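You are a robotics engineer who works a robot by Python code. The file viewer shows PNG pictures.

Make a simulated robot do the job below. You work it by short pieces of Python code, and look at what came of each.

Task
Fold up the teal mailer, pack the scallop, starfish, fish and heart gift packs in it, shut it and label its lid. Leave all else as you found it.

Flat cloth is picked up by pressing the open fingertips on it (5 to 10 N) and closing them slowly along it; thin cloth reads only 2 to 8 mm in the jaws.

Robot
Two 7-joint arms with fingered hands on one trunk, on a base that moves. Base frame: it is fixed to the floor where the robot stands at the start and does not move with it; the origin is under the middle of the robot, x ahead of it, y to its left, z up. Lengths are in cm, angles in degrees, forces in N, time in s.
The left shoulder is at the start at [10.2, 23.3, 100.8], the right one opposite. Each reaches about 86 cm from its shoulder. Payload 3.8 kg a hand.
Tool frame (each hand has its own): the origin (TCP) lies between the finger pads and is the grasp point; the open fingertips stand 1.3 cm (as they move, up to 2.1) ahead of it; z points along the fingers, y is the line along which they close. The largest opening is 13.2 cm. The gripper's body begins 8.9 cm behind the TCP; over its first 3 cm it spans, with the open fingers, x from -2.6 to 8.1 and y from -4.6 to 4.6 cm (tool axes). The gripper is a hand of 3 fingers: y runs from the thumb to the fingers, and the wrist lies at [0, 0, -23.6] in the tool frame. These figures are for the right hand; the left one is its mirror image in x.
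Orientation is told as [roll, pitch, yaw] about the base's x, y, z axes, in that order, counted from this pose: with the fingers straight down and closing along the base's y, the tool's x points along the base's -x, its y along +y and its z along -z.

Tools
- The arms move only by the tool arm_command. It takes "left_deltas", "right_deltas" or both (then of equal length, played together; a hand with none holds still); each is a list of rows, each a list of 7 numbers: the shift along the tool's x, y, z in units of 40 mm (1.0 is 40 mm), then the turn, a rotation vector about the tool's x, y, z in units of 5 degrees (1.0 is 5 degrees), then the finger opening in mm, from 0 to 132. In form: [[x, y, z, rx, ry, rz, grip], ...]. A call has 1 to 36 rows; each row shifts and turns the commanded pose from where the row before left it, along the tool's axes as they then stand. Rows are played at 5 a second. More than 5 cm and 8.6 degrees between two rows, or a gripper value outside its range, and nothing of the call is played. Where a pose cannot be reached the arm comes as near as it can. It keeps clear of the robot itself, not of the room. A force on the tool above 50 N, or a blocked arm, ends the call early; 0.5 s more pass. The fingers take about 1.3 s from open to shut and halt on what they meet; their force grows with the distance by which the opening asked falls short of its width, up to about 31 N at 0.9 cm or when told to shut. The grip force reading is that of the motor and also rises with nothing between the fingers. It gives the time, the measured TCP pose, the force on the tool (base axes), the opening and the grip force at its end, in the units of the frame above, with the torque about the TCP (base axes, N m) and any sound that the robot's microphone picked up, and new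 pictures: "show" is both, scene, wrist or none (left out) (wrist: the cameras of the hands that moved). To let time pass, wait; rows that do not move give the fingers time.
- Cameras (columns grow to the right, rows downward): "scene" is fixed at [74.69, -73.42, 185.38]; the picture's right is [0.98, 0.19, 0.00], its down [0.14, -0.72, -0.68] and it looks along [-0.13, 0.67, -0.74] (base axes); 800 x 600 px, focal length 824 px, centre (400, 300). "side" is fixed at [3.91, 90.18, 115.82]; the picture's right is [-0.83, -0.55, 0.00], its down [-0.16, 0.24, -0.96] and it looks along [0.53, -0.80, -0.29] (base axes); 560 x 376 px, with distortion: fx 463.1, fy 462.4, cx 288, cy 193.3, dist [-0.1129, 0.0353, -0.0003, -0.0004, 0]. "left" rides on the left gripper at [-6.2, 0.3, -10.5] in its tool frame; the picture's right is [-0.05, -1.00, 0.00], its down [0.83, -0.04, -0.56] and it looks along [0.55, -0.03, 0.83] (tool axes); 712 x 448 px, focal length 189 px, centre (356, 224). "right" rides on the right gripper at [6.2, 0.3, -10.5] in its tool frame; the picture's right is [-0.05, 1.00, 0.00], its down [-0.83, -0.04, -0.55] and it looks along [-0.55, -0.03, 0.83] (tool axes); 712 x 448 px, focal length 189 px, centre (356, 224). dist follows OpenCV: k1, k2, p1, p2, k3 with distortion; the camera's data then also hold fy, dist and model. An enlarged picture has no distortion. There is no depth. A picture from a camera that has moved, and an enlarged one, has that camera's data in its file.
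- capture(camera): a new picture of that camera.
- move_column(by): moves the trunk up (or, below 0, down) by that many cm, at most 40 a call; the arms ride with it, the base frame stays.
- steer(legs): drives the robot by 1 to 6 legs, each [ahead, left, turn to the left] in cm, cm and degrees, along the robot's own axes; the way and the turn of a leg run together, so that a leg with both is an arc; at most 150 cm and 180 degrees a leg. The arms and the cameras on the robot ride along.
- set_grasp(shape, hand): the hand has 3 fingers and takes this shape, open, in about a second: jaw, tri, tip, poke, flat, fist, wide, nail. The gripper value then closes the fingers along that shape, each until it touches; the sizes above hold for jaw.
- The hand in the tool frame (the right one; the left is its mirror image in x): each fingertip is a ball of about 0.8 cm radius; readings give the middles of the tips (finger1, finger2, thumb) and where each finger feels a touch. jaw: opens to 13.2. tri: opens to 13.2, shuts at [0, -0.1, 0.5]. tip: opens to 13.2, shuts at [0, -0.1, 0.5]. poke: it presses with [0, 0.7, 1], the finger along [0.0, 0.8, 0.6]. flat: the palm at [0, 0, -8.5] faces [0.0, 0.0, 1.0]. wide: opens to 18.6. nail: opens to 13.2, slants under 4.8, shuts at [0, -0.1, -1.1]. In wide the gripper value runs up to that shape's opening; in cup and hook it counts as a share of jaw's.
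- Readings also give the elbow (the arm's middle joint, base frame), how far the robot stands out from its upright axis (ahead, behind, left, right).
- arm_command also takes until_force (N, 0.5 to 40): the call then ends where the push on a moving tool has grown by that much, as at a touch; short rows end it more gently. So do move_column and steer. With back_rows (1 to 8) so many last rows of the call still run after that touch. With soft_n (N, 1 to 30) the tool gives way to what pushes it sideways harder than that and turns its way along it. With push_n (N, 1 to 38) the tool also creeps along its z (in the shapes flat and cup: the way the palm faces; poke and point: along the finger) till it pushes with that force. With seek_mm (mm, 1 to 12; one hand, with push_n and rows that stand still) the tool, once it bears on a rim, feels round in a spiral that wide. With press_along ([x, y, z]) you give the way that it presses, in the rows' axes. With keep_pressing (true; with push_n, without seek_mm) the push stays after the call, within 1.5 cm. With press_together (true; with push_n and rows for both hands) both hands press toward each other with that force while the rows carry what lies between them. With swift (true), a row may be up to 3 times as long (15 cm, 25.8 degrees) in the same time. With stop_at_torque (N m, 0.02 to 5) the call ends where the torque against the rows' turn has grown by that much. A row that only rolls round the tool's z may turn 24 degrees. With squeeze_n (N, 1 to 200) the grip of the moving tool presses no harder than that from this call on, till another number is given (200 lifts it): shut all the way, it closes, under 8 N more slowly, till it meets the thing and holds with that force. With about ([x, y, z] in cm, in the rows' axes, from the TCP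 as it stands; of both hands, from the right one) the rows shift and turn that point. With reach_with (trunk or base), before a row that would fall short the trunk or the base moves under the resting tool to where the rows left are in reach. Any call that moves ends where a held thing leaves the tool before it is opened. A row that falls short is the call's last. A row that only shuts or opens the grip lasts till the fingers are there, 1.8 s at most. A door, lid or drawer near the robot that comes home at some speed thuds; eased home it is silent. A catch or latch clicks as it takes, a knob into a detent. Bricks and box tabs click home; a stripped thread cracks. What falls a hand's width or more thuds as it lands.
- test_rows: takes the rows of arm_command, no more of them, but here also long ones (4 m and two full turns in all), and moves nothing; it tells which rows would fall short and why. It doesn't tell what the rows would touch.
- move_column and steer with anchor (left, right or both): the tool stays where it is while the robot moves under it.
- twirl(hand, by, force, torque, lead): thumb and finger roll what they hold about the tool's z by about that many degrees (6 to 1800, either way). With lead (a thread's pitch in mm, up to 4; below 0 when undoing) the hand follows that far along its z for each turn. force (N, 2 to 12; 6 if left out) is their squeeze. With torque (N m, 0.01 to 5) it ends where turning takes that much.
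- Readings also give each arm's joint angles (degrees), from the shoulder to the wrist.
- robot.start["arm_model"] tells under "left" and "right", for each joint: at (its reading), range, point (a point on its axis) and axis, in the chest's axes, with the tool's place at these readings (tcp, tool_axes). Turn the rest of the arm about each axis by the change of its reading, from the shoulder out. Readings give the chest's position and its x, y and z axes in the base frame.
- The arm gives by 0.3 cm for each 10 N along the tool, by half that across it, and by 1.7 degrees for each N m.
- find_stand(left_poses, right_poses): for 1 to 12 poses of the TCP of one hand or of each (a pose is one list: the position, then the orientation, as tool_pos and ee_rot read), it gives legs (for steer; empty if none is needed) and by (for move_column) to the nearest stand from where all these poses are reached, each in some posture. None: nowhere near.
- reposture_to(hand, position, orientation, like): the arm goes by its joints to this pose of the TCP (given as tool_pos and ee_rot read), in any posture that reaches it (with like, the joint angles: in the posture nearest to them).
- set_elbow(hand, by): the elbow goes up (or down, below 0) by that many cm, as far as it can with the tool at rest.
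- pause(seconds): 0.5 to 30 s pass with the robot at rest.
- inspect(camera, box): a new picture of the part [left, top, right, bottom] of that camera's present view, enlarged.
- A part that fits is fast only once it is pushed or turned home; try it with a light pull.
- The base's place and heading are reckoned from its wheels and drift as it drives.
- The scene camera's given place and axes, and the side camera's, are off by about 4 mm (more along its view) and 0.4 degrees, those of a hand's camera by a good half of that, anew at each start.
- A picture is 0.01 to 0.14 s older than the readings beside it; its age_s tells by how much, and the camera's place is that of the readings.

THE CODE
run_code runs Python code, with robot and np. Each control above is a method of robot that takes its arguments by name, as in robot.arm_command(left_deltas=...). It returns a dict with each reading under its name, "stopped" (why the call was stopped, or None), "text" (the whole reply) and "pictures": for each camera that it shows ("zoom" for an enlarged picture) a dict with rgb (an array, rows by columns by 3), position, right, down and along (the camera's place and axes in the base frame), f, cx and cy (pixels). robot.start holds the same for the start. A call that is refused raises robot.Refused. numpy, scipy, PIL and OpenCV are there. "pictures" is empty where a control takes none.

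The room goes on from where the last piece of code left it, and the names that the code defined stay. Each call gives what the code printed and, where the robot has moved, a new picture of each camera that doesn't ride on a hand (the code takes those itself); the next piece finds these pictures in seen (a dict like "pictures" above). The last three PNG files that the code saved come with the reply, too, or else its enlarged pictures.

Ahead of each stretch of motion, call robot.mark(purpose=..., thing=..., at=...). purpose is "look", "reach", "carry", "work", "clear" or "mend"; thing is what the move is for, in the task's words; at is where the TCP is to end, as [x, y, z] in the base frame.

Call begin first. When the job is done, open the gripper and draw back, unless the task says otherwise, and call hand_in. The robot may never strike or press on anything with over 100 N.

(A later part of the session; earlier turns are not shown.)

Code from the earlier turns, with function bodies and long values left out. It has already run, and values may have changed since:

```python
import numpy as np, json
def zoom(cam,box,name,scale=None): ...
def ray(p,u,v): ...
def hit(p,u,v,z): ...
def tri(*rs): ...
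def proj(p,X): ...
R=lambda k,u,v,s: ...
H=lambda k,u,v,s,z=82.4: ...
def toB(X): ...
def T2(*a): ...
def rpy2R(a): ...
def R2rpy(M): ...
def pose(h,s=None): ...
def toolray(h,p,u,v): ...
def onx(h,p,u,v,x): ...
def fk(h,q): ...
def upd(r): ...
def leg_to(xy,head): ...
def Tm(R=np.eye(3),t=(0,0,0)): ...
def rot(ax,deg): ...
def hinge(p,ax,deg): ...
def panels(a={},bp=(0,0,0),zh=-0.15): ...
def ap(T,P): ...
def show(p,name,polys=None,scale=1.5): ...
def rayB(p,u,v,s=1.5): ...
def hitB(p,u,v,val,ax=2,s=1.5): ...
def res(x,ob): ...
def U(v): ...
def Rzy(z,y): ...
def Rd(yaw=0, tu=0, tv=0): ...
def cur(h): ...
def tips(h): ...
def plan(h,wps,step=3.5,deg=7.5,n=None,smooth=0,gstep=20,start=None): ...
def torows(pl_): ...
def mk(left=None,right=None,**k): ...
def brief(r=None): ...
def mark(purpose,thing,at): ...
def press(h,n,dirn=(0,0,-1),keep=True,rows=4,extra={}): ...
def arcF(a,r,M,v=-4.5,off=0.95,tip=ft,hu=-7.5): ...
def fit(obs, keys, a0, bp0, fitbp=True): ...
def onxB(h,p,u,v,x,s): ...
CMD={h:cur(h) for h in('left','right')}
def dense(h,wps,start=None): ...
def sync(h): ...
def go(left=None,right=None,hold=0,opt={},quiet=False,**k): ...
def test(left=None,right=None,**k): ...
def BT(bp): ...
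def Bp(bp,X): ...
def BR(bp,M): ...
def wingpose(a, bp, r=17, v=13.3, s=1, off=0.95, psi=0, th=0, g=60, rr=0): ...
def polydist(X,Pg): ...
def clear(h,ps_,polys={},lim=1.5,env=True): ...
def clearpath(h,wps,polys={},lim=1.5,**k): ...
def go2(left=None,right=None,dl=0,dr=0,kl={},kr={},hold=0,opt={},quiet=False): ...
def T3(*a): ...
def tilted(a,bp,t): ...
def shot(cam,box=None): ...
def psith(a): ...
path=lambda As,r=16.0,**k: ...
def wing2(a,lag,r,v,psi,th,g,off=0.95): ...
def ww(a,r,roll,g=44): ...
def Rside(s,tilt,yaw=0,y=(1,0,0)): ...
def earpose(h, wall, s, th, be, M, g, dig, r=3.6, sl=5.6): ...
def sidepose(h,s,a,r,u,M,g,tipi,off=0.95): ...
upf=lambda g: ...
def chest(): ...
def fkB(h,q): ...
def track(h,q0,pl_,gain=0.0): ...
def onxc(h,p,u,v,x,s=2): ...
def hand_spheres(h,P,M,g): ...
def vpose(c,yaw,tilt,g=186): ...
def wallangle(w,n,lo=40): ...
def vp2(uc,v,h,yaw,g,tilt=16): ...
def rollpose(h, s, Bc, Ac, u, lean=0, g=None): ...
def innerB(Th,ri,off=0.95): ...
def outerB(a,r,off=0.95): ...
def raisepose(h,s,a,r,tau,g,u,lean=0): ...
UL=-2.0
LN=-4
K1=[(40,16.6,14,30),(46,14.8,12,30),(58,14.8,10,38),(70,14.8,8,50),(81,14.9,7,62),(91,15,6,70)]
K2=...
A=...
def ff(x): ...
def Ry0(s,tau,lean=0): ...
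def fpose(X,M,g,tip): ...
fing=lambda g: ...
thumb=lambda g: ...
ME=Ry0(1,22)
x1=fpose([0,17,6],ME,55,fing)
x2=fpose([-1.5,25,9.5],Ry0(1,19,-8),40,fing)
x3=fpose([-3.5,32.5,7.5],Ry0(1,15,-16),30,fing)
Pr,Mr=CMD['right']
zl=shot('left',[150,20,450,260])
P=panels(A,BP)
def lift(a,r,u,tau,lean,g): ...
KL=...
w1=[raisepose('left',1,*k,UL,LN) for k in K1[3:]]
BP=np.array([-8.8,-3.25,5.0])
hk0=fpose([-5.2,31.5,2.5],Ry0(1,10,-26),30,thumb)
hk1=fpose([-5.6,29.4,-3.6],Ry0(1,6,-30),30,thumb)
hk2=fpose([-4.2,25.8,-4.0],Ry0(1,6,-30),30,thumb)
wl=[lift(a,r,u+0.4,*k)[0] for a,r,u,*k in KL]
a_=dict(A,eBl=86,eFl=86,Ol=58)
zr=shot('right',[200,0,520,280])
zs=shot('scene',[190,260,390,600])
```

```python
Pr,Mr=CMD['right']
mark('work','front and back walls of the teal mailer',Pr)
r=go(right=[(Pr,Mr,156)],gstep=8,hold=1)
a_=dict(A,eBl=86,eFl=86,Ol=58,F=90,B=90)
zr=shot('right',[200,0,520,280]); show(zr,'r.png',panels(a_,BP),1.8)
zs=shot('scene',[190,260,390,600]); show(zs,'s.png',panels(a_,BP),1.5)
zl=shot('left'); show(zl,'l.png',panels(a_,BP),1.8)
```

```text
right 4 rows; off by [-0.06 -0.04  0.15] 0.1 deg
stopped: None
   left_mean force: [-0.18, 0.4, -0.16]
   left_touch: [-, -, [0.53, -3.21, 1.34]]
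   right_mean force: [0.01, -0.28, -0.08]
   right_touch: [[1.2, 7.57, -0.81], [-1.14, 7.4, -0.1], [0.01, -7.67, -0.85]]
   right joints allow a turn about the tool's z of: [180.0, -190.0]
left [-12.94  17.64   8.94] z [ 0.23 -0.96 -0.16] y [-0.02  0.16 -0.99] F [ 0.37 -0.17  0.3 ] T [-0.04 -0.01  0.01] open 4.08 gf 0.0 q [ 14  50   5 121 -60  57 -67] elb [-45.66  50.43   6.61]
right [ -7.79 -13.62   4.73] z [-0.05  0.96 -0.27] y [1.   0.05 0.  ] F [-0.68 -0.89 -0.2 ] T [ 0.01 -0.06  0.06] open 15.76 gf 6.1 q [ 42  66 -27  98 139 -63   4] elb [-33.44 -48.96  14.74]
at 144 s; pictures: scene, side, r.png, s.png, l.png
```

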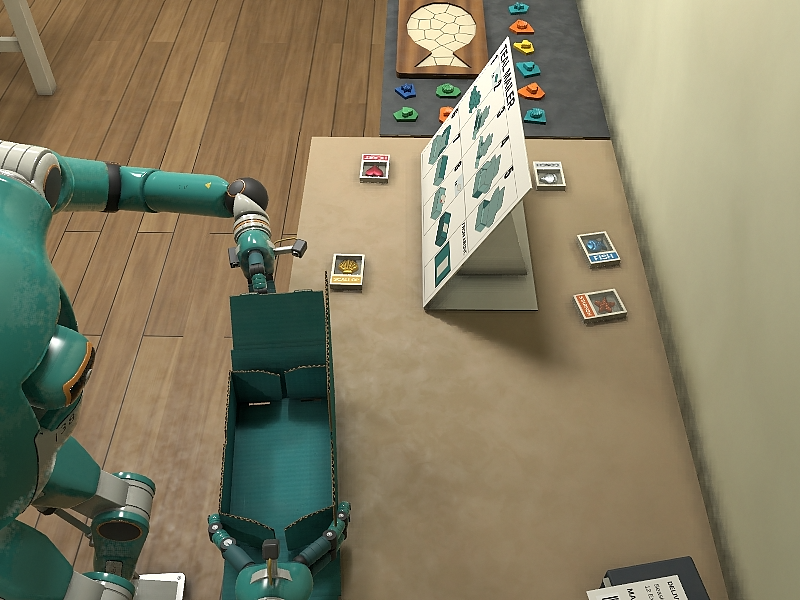

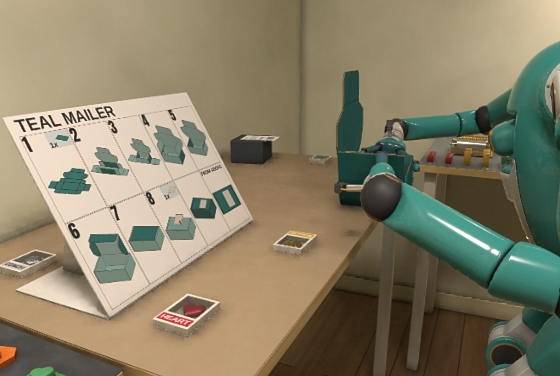

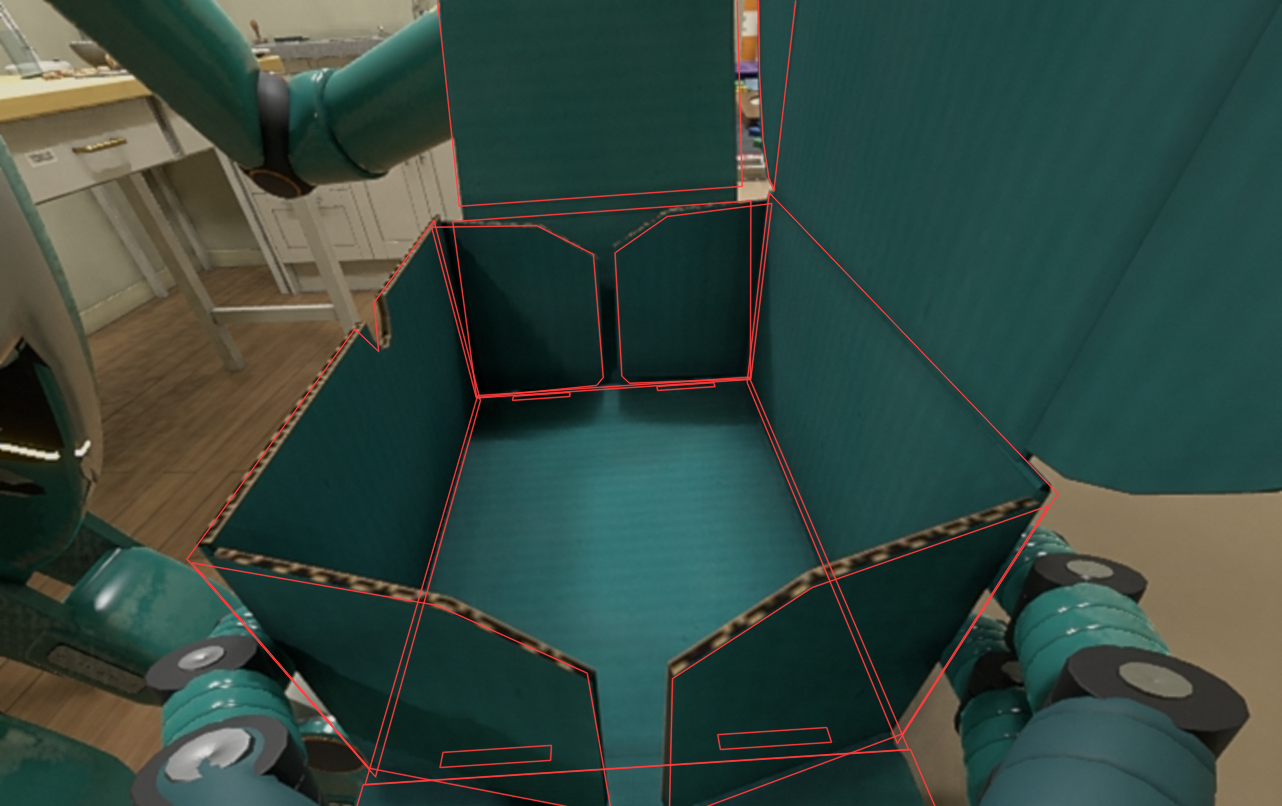

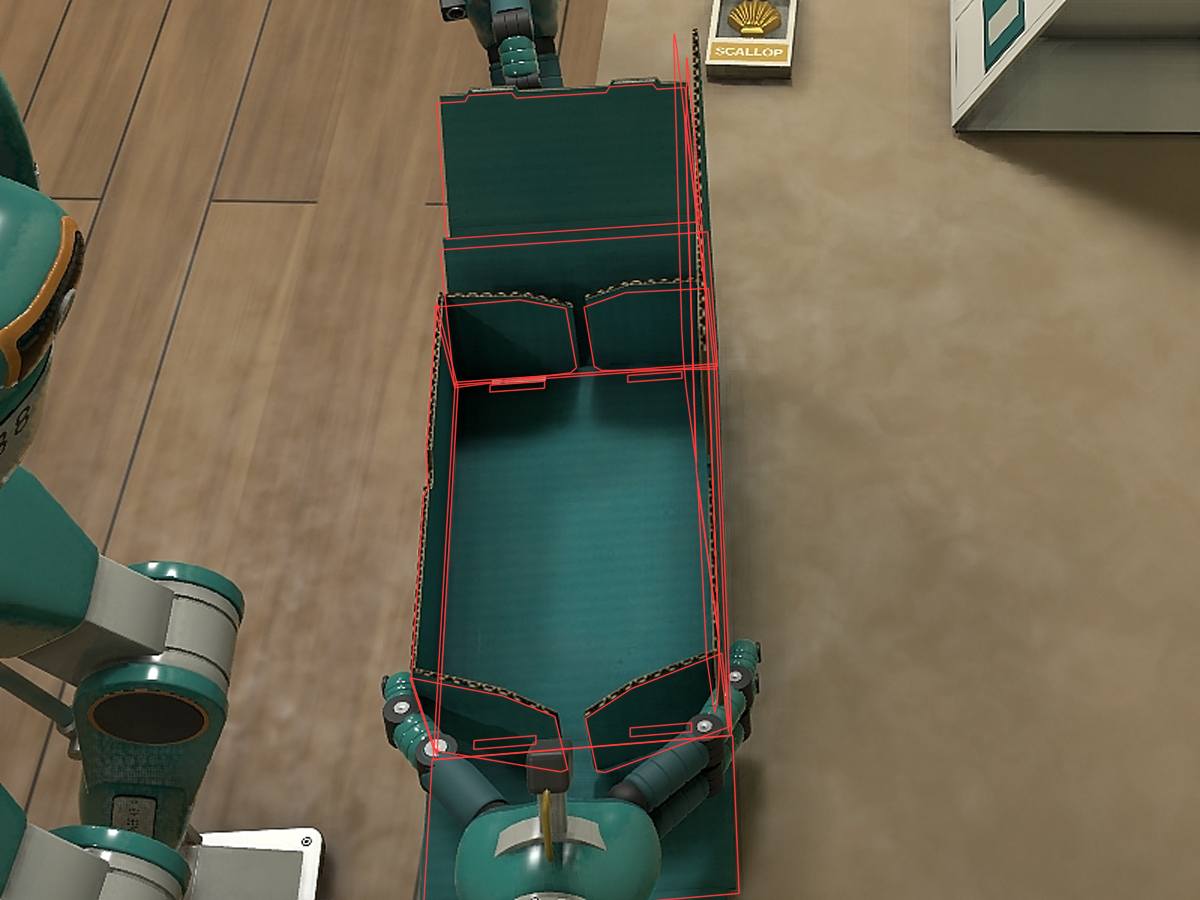

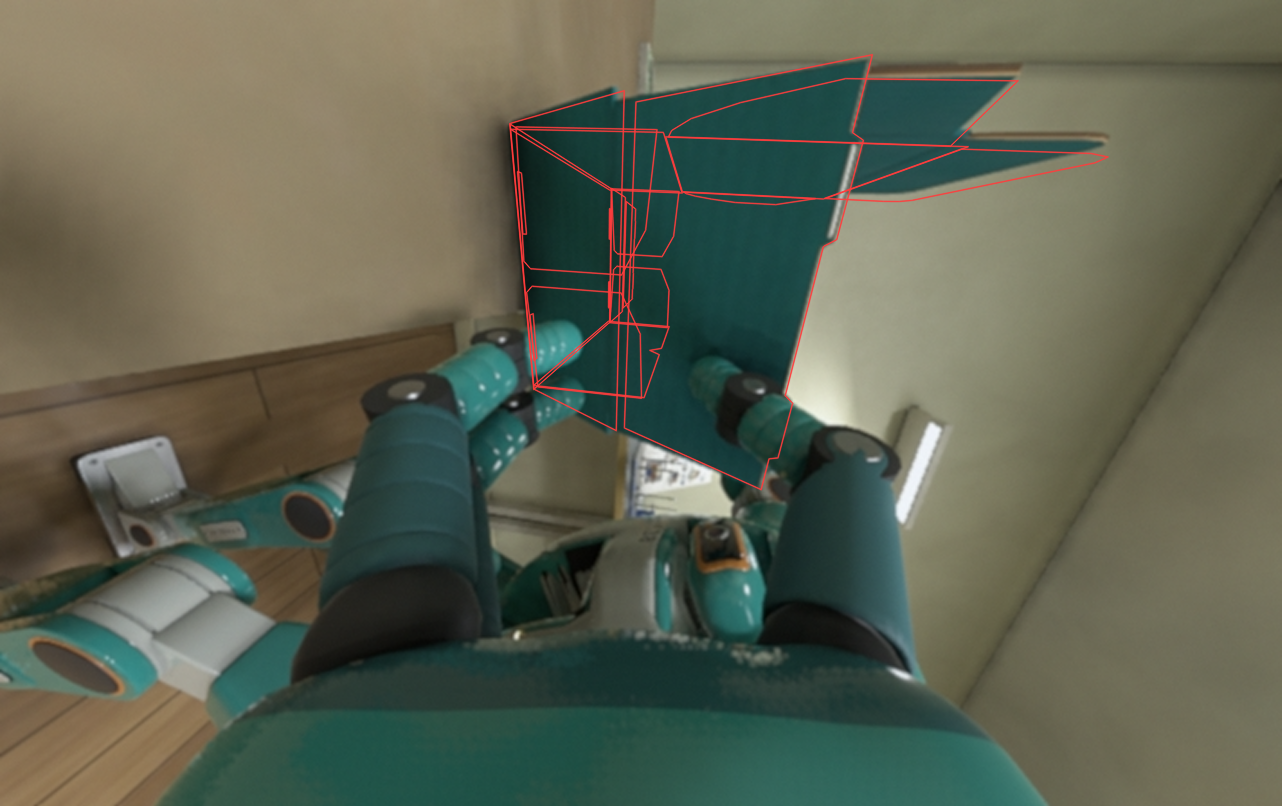

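```python
BP=np.array([-8.75,-3.15,5.0]); A.update(F=90.5,B=90,eBl=89,eFl=89)
UL=-1.6
w1=[raisepose('left',1,*k,UL,LN) for k in K1[3:]]; w2=[rollpose('left',1,innerB(T,ri),(va,ha),UL,LN) for T,ri,va,ha in K2]
for w,k in zip(w2,K2): print(k[0],w[0],round(w[2]),w[1][:,2],clear('left',w,panels(dict(A,Ol=90,Sl=k[0]/2,Il=k[0]/2),BP),1.0))
mark('work','left side wall of the teal mailer',w2[2][0])
r=go(left=w1+w2[:3],step=1.3,deg=5,gstep=10,hold=1)
a_=dict(A,Ol=90,Sl=27,Il=27)
zr=shot('right',[200,0,520,280]); show(zr,'r.png',panels(a_,BP),1.8)
zs=shot('scene',[190,260,390,600]); show(zs,'s.png',panels(a_,BP),1.5)
zl=shot('left'); show(zl,'l.png',panels(a_,BP),1.8)
```

```text
18 [-11.44   8.84  10.81] 73 [ 0.15 -0.95 -0.28] {'eFl': (0.7, 'f2tip'), 'Ol': (0.5, 'f2tip'), 'Il': (0.1, 'thtip')}
36 [-11.34   7.71  10.63] 73 [ 0.15 -0.86 -0.48] {'eFl': (0.5, 'f2tip'), 'eBl': (0.9, 'f1tip'), 'Ol': (0.3, 'f2tip'), 'Il': (0.1, 'thtip')}
54 [-11.26   6.76  10.05] 73 [ 0.13 -0.74 -0.66] {'eFl': (0.4, 'f2tip'), 'eBl': (0.8, 'f1tip'), 'Ol': (0.2, 'f2tip'), 'Il': (0.1, 'thtip')}
72 [-11.19   6.04   9.18] 72 [ 0.12 -0.58 -0.8 ] {'eFl': (0.4, 'f2tip'), 'eBl': (0.7, 'f1tip'), 'Ol': (0.2, 'f2tip'), 'Il': (0.1, 'thtip')}
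90 [-11.15   5.6    8.1 ] 69 [ 0.11 -0.41 -0.91] {'eFl': (0.4, 'f2tip'), 'eBl': (0.7, 'f1tip'), 'Ol': (0.1, 'f2tip'), 'Il': (0.1, 'thtip')}
105 [-11.15   5.53   7.13] 64 [ 0.09 -0.26 -0.96] {'eFl': (0.4, 'f2tip'), 'eBl': (0.7, 'f1tip'), 'Ol': (0.2, 'f2tip'), 'Il': (0.1, 'thtip')}
120 [-11.17   5.73   6.16] 57 [ 0.08 -0.13 -0.99] {'eFl': (0.4, 'f1tip'), 'eBl': (0.7, 'f1tip'), 'Ol': (0.2, 'f2tip'), 'Il': (0.1, 'thtip')}
135 [-11.2    6.15   5.28] 47 [ 0.07 -0.03 -1.  ] {'eFl': (0.4, 'f1tip'), 'eBl': (0.6, 'f1tip'), 'Ol': (0.2, 'f2tip'), 'Il': (0.1, 'thtip')}
150 [-11.25   6.72   4.62] 35 [ 0.07  0.03 -1.  ] {'eFl': (0.4, 'f1tip'), 'eBl': (0.6, 'f1tip'), 'Ol': (0.2, 'f1tip'), 'Il': (0.1, 'thtip')}
163 [-11.3    7.26   4.14] 24 [ 0.07  0.02 -1.  ] {'eFl': (0.4, 'f1tip'), 'eBl': (0.6, 'f1tip'), 'Ol': (0.2, 'f1tip'), 'Il': (0.1, 'thtip')}
172 [-11.33   7.66   3.91] 16 [ 0.07 -0.02 -1.  ] {'eFl': (0.4, 'f1tip'), 'eBl': (0.6, 'f1tip'), 'Ol': (0.2, 'f2tip'), 'Il': (0.1, 'thtip')}
180 [-11.36   7.98   3.79] 10 [ 0.07 -0.01 -1.  ] {'eFl': (0.3, 'thtip'), 'eBl': (0.6, 'f1tip'), 'Ol': (0.2, 'f2tip'), 'Il': (0.1, 'thtip')}
left 15 rows; off by [-0.49  0.17 -0.33] 1.2 deg
stopped: None
   left_touch: [-, -, [0.42, -4.82, 1.28]]
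   right_touch: [[1.22, 7.55, -0.75], [-1.08, 7.47, -0.14], [-0.04, -7.68, -0.87]]
   left joints allow a turn about the tool's z of: [150.0, -190.0]
left [-11.75   6.93   9.72] z [ 0.15 -0.74 -0.66] y [-0.05  0.66 -0.75] F [-0.66  1.35  0.7 ] T [-0.09 -0.01  0.03] open 7.22 gf 0.0 q [ 55  61 -26 132 -96  63 -15] elb [-28.06  49.62  15.37]
right [ -7.78 -13.65   4.71] z [-0.05  0.96 -0.27] y [1.   0.06 0.  ] F [-0.15 -1.3   0.3 ] T [-0.03  0.02  0.  ] open 14.99 gf 0.5 q [ 42  66 -27  98 139 -63   4] elb [-33.44 -48.96  14.74]
at 147 s; pictures: scene, side, r.png, s.png, l.png
```

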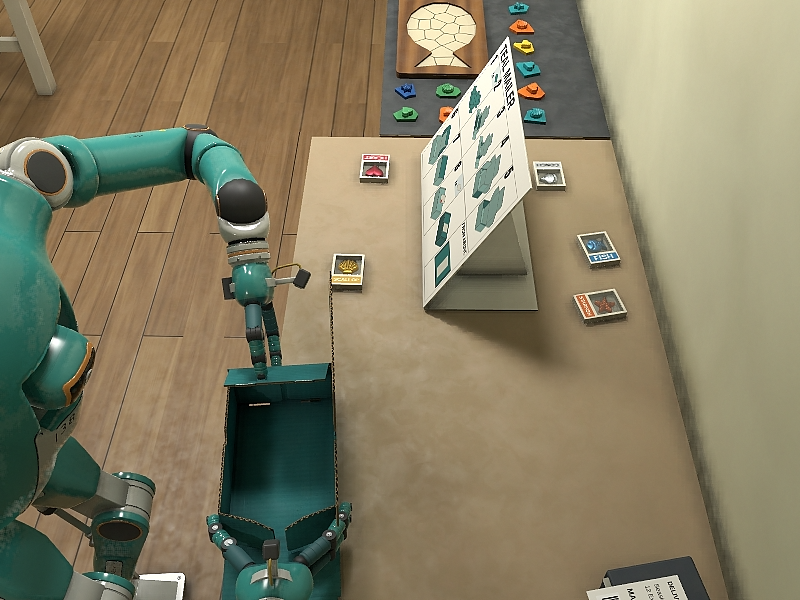

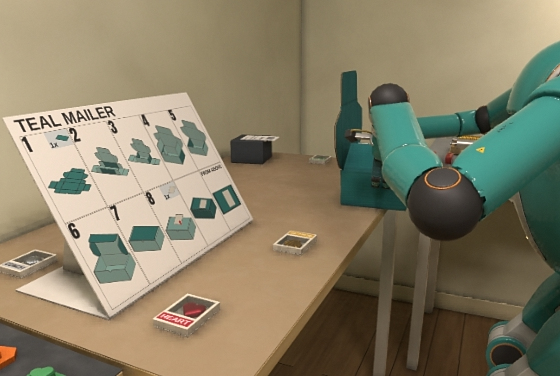

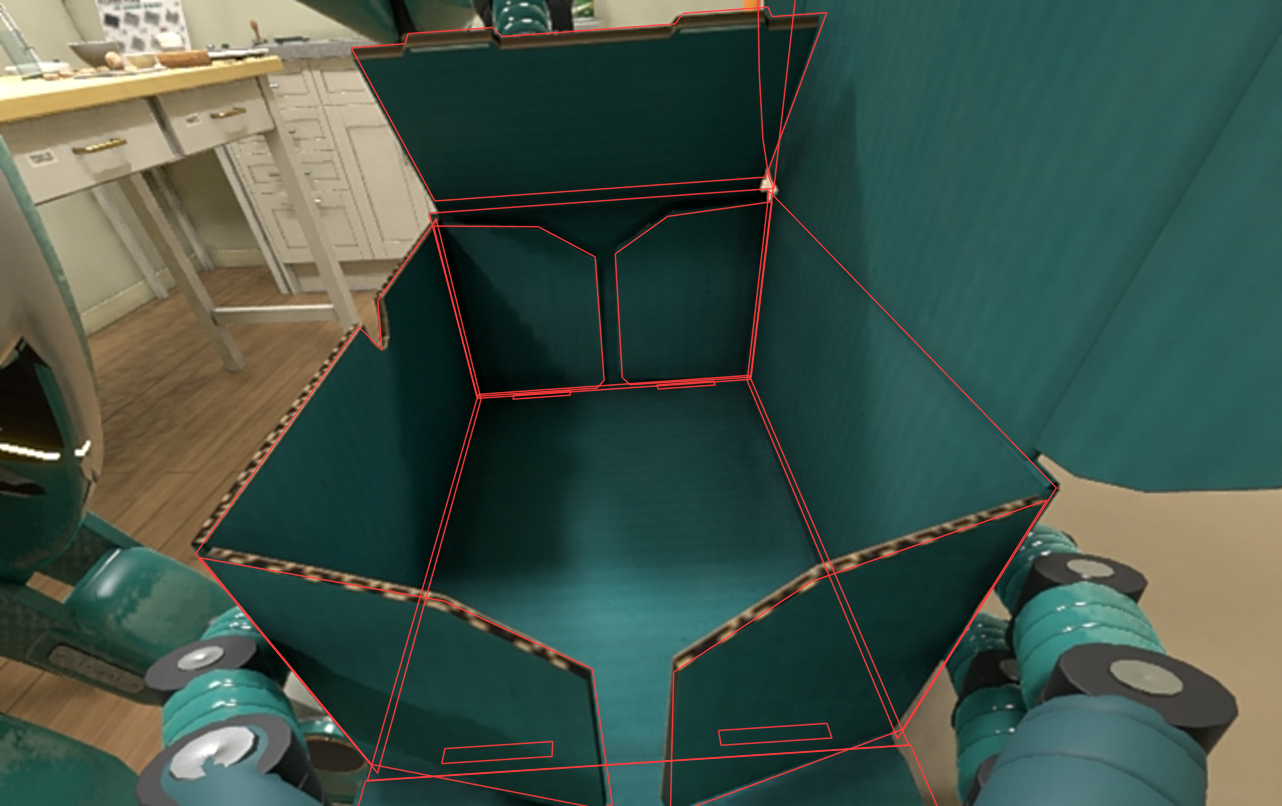

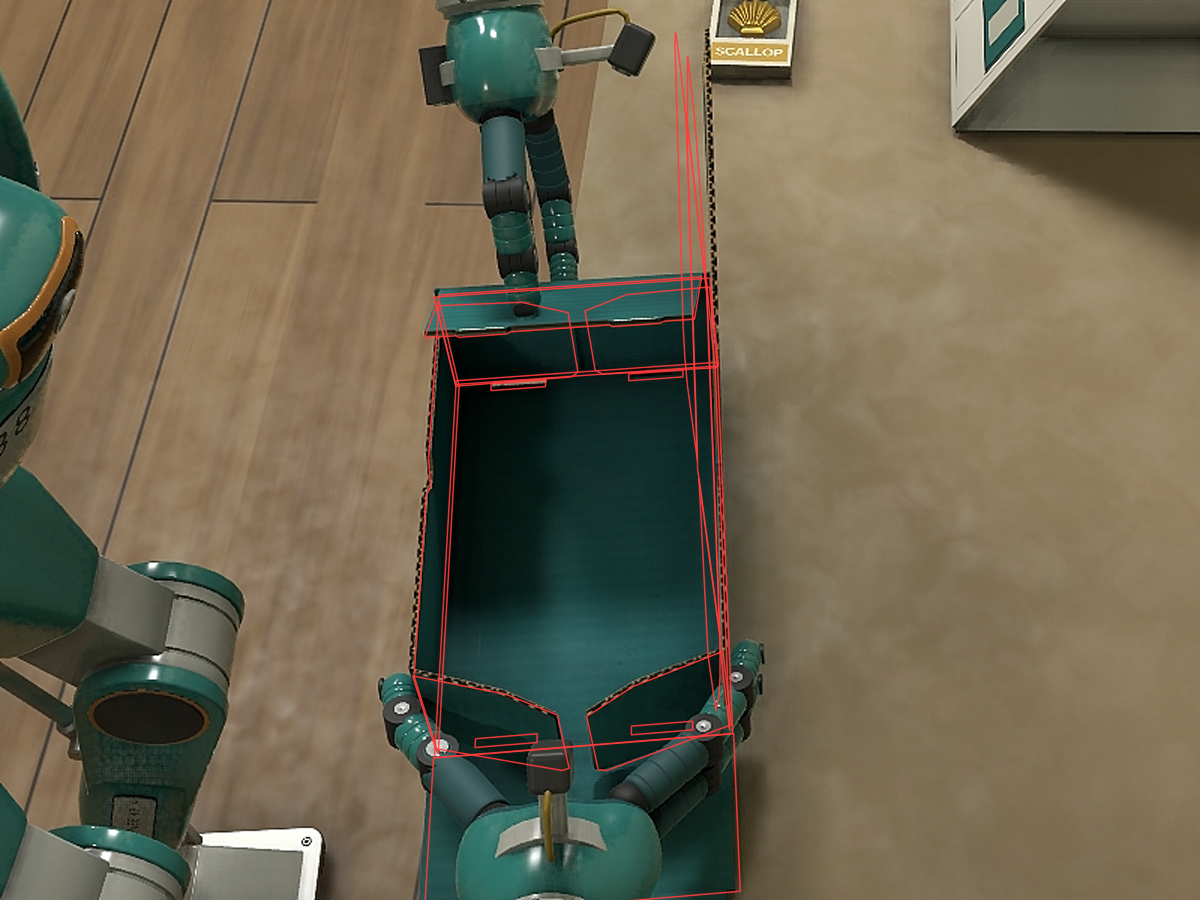

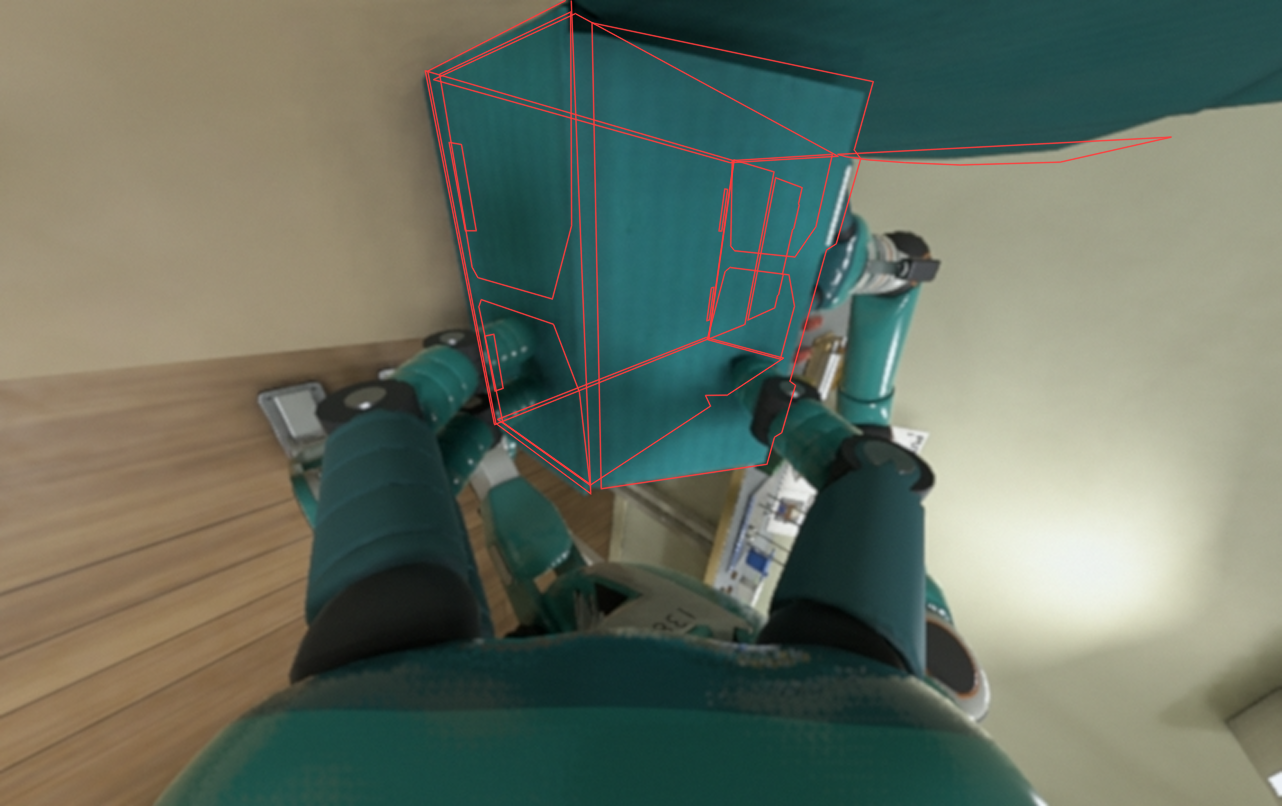

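```python
mark('work','left side wall of the teal mailer',w2[9][0])
r=go(left=w2[3:10],step=1.0,deg=5,gstep=6,hold=1,opt=dict(until_force=12))
a_=dict(A,Ol=90,Sl=81.5,Il=81.5)
zr=shot('right',[240,40,480,190]); show(zr,'r.png',panels(a_,BP),1.8)
zs=shot('scene',[200,310,380,450]); show(zs,'s.png',panels(a_,BP),1.5)
zl=shot('left'); show(zl,'l.png',panels(a_,BP),1.8)
```

```text
left 15 rows; off by [-0.35  0.11 -0.25] 1.4 deg
stopped: None
   left_touch: [[-1.09, 1.58, 0.49], [1.24, 1.61, 0.37], [0.01, -1.39, 0.56]]
   right_touch: [[1.22, 7.58, -0.23], [-1.04, 7.43, 0.39], [-0.03, -7.86, -0.24]]
   left joints allow a turn about the tool's z of: [180.0, -170.0]
left [-11.65   7.37   3.89] z [ 0.09  0.03 -1.  ] y [-0.09  1.    0.02] F [-0.19  1.16  0.6 ] T [-0.01  0.01  0.04] open 2.99 gf 8.1 q [  94   45  -64  120 -102   99    8] elb [-14.75  36.34  23.76]
right [ -7.82 -13.63   4.74] z [-0.05  0.96 -0.27] y [1.   0.05 0.  ] F [-0.49  0.09 -0.2 ] T [-0.02  0.04 -0.03] open 14.86 gf 1.3 q [ 42  66 -27  98 140 -62   4] elb [-33.42 -49.08  14.3 ]
at 151 s; pictures: scene, side, r.png, s.png, l.png
```

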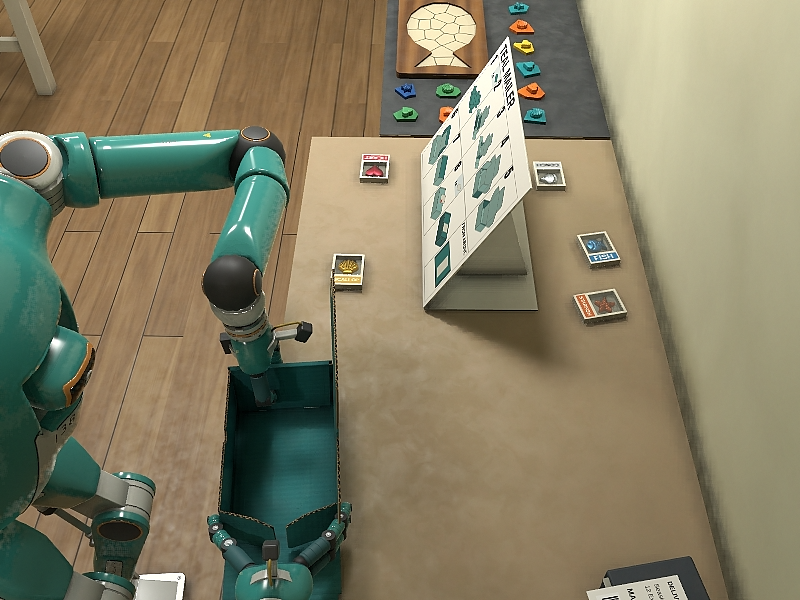

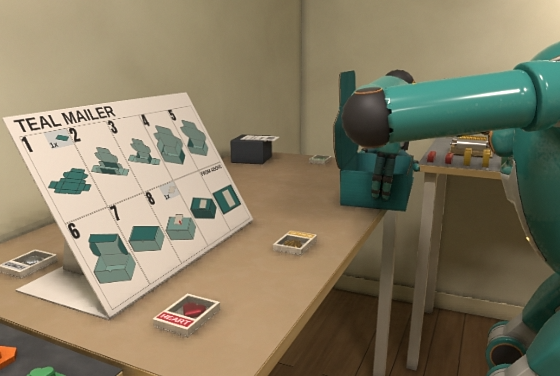

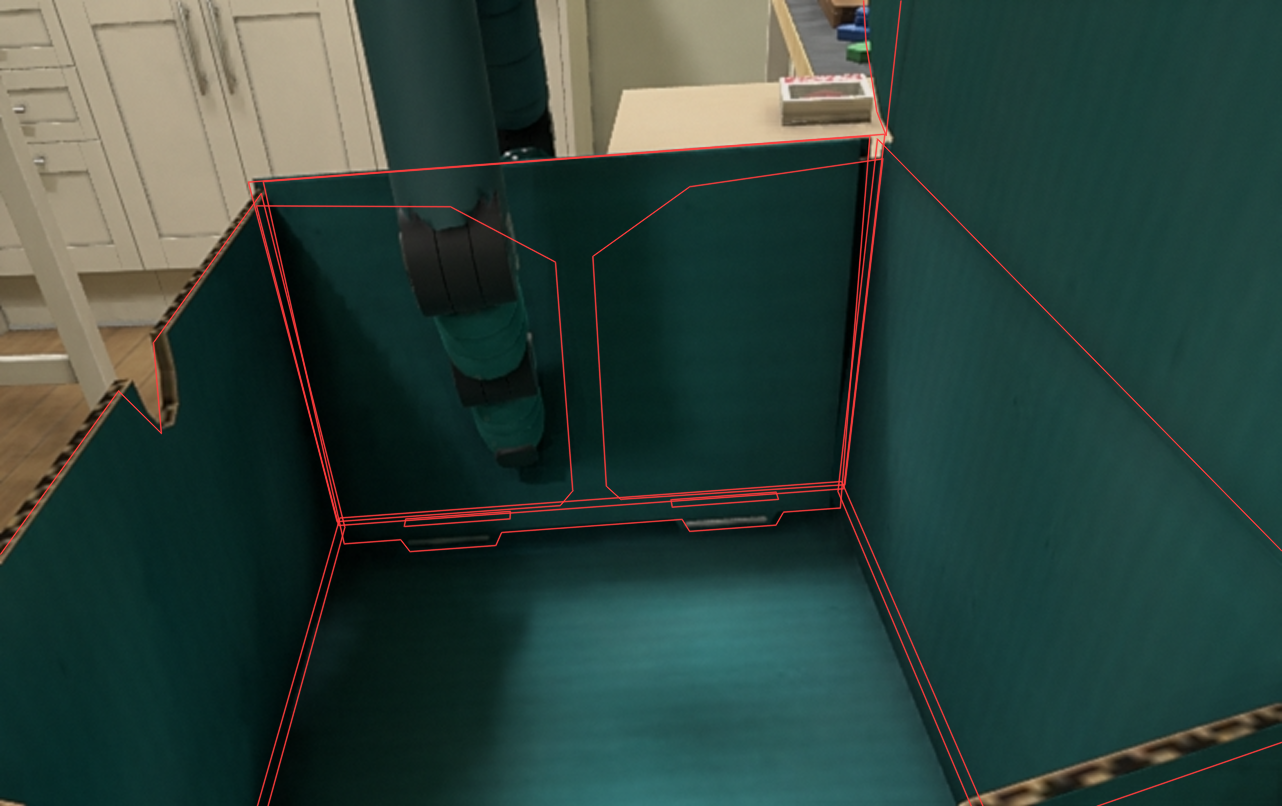

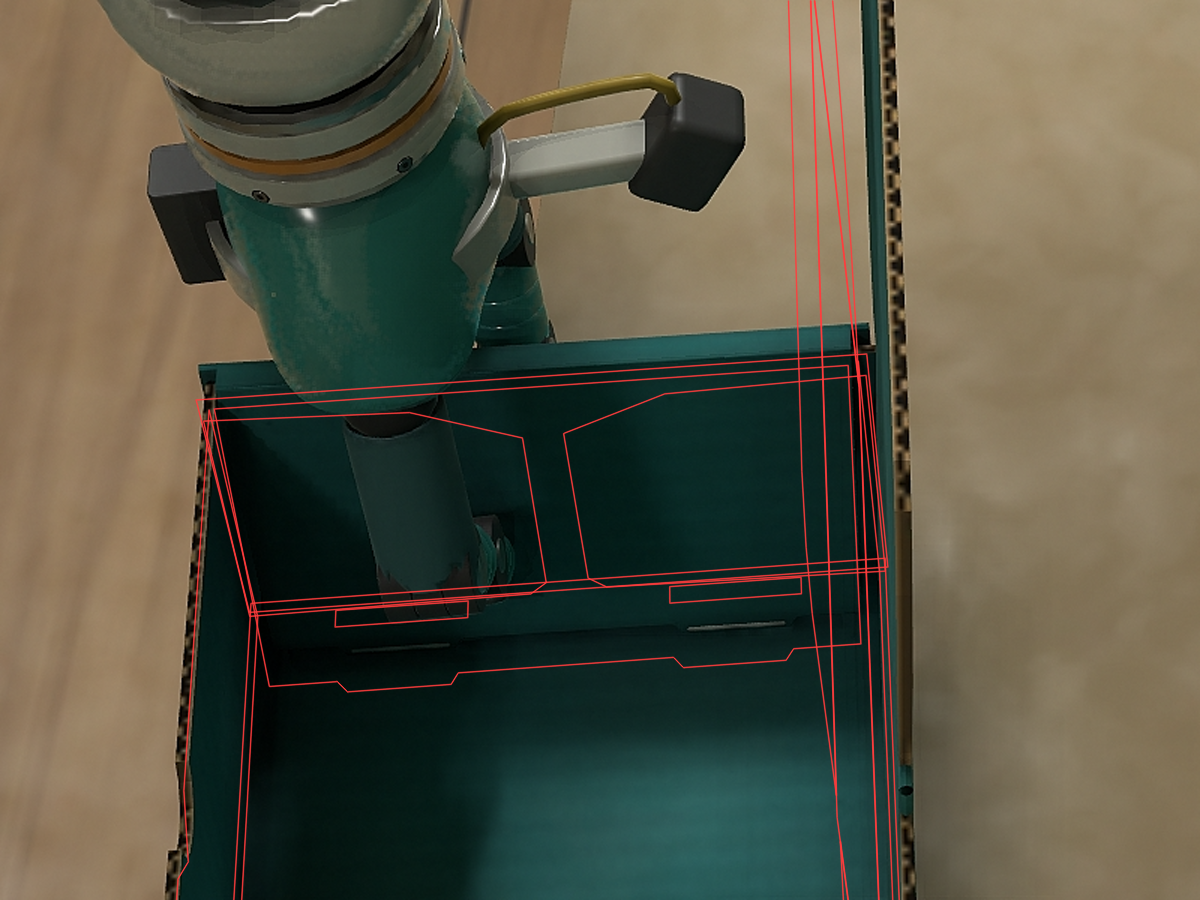

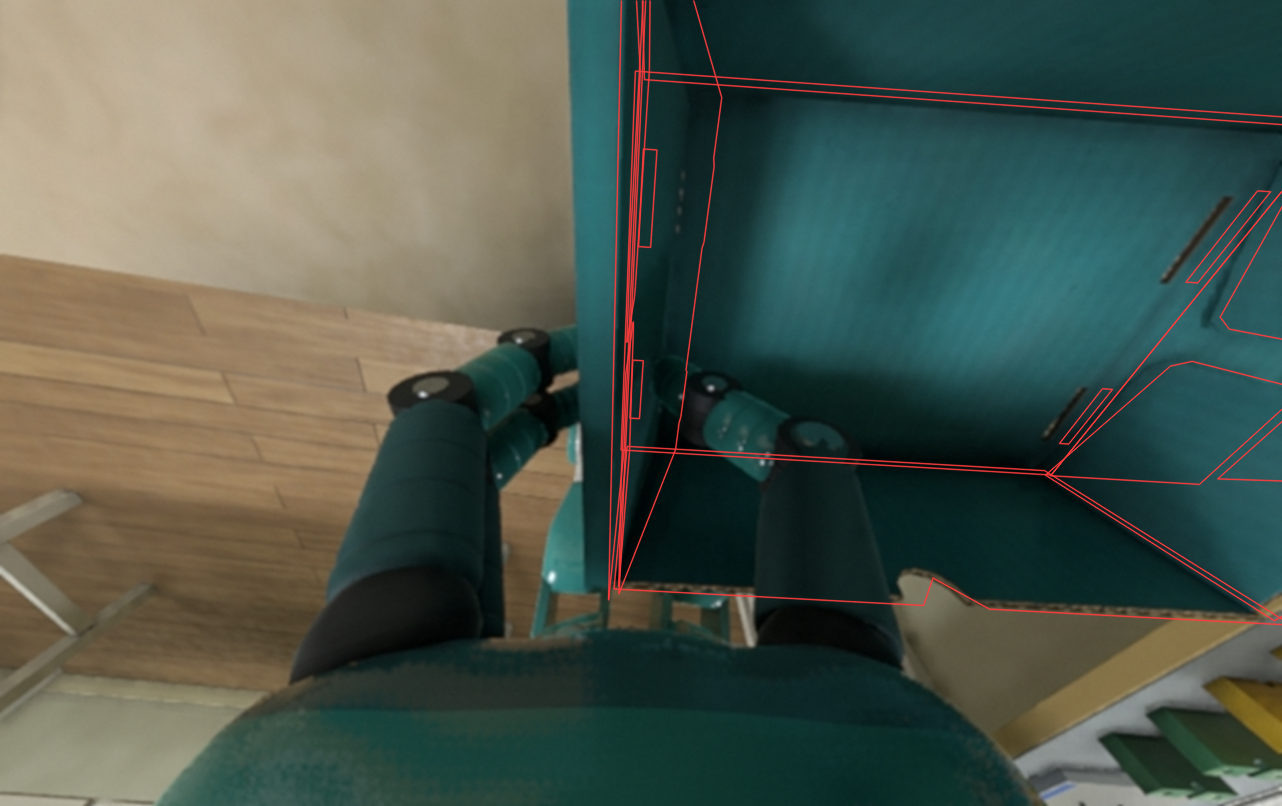

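```python
BP=np.array([-8.75,-2.8,5.0])
w2=[rollpose('left',1,innerB(T,ri),(va,ha),UL,LN) for T,ri,va,ha in K2]
wq=(w2[11][0],w2[11][1],0)
mark('work','left side wall of the teal mailer',wq[0])
r=go(left=[w2[10],w2[11],wq],step=0.5,deg=3,gstep=5,hold=3)
print(r['text'])
a_=dict(A,Ol=90,Sl=90,Il=90)
zr=shot('right',[260,60,440,180]); show(zr,'r.png',panels(a_,BP),1.8)
zs=shot('scene',[200,310,380,450]); show(zs,'s.png',None,1.5)
zl=shot('left'); show(zl,'l.png',panels(a_,BP),1.8)
```

```text
left 8 rows; off by [-0.39  0.13 -0.15] 1.1 deg
stopped: None
   left_mean force: [0.3, -1.45, 3.28]
   left_touch: [[-1.09, 0.61, 0.28], [1.22, 0.65, 0.26], [0.0, -0.28, 0.12]]
   right_mean force: [-0.08, 0.22, 0.21]
   right_touch: [[1.22, 7.58, -0.25], [-1.06, 7.38, 0.41], [0.02, -7.84, -0.3]]
   left joints allow a turn about the tool's z of: [180.0, -170.0]
left [-11.75   8.46   3.65] z [ 0.09 -0.01 -1.  ] y [-0.08  1.   -0.02] F [ 0.61 -2.15  5.2 ] T [ 0.03 -0.01  0.04] open 1.36 gf 30.8 q [  92   48  -63  122 -102   96    6] elb [-15.85  38.41  23.81]
right [ -7.83 -13.65   4.73] z [-0.05  0.96 -0.27] y [1.   0.05 0.  ] F [0.25 0.26 0.9 ] T [ 0.02 -0.01 -0.05] open 14.85 gf 0.1 q [ 42  66 -27  98 140 -62   4] elb [-33.33 -48.99  14.42]
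time: 153.7
left_tool_pos: [41.65, -4.23, 85.79]
left_ee_rot: [-1.0, -5.1, 15.7]
left_ft_force: [1.0, -2.0, 5.2]
left_mean force: [0.3, -1.45, 3.28]
left_wrist_torque: [0.03, 0.0, 0.04]
left_opening: 1.36
left_finger_force: 30.8
left_shape: jaw
left_fingertips: [[-1.26, 1.08, 0.23], [1.14, 1.11, 0.32], [-0.06, -0.91, 0.23]]
left_touch: [[-1.09, 0.61, 0.28], [1.22, 0.65, 0.26], [0.0, -0.28, 0.12]]
left_joint angles: [92.5, 47.9, -62.9, 121.6, -102.0, 96.5, 6.3]
left_elbow: [32.02, 24.43, 105.95]
right_tool_pos: [49.64, -25.21, 86.87]
right_ee_rot: [0.3, 74.1, -75.9]
right_ft_force: [0.2, 0.3, 0.9]
right_mean force: [-0.08, 0.22, 0.21]
right_wrist_torque: [0.02, -0.01, -0.05]
right_opening: 14.85
right_finger_force: 0.1
right_shape: wide
right_fingertips: [[1.15, 8.36, 0.1], [-1.17, 8.06, 0.2], [-0.05, -8.56, -0.24]]
right_touch: [[1.22, 7.58, -0.25], [-1.06, 7.38, 0.41], [0.02, -7.84, -0.3]]
right_joint angles: [41.5, 65.8, -26.7, 98.3, 139.5, -62.4, 3.7]
right_elbow: [31.21, -64.7, 96.56]
left joints allow a turn about the tool's z of: [180.0, -170.0]
trunk travel left (down, up): [-40.8, 7.3]
robot x, y, heading: [2.75, -18.37, 11.1]
stands out: [54.0, 28.0, 42.6, 58.5]
chest position: [5.7, -17.86, 110.86]
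chest axes: [[0.9047, 0.1753, -0.3884], [-0.1901, 0.9818, 0.0002], [0.3813, 0.0737, 0.9215]]
at 154 s; pictures: scene, side, r.png, s.png, l.png
```

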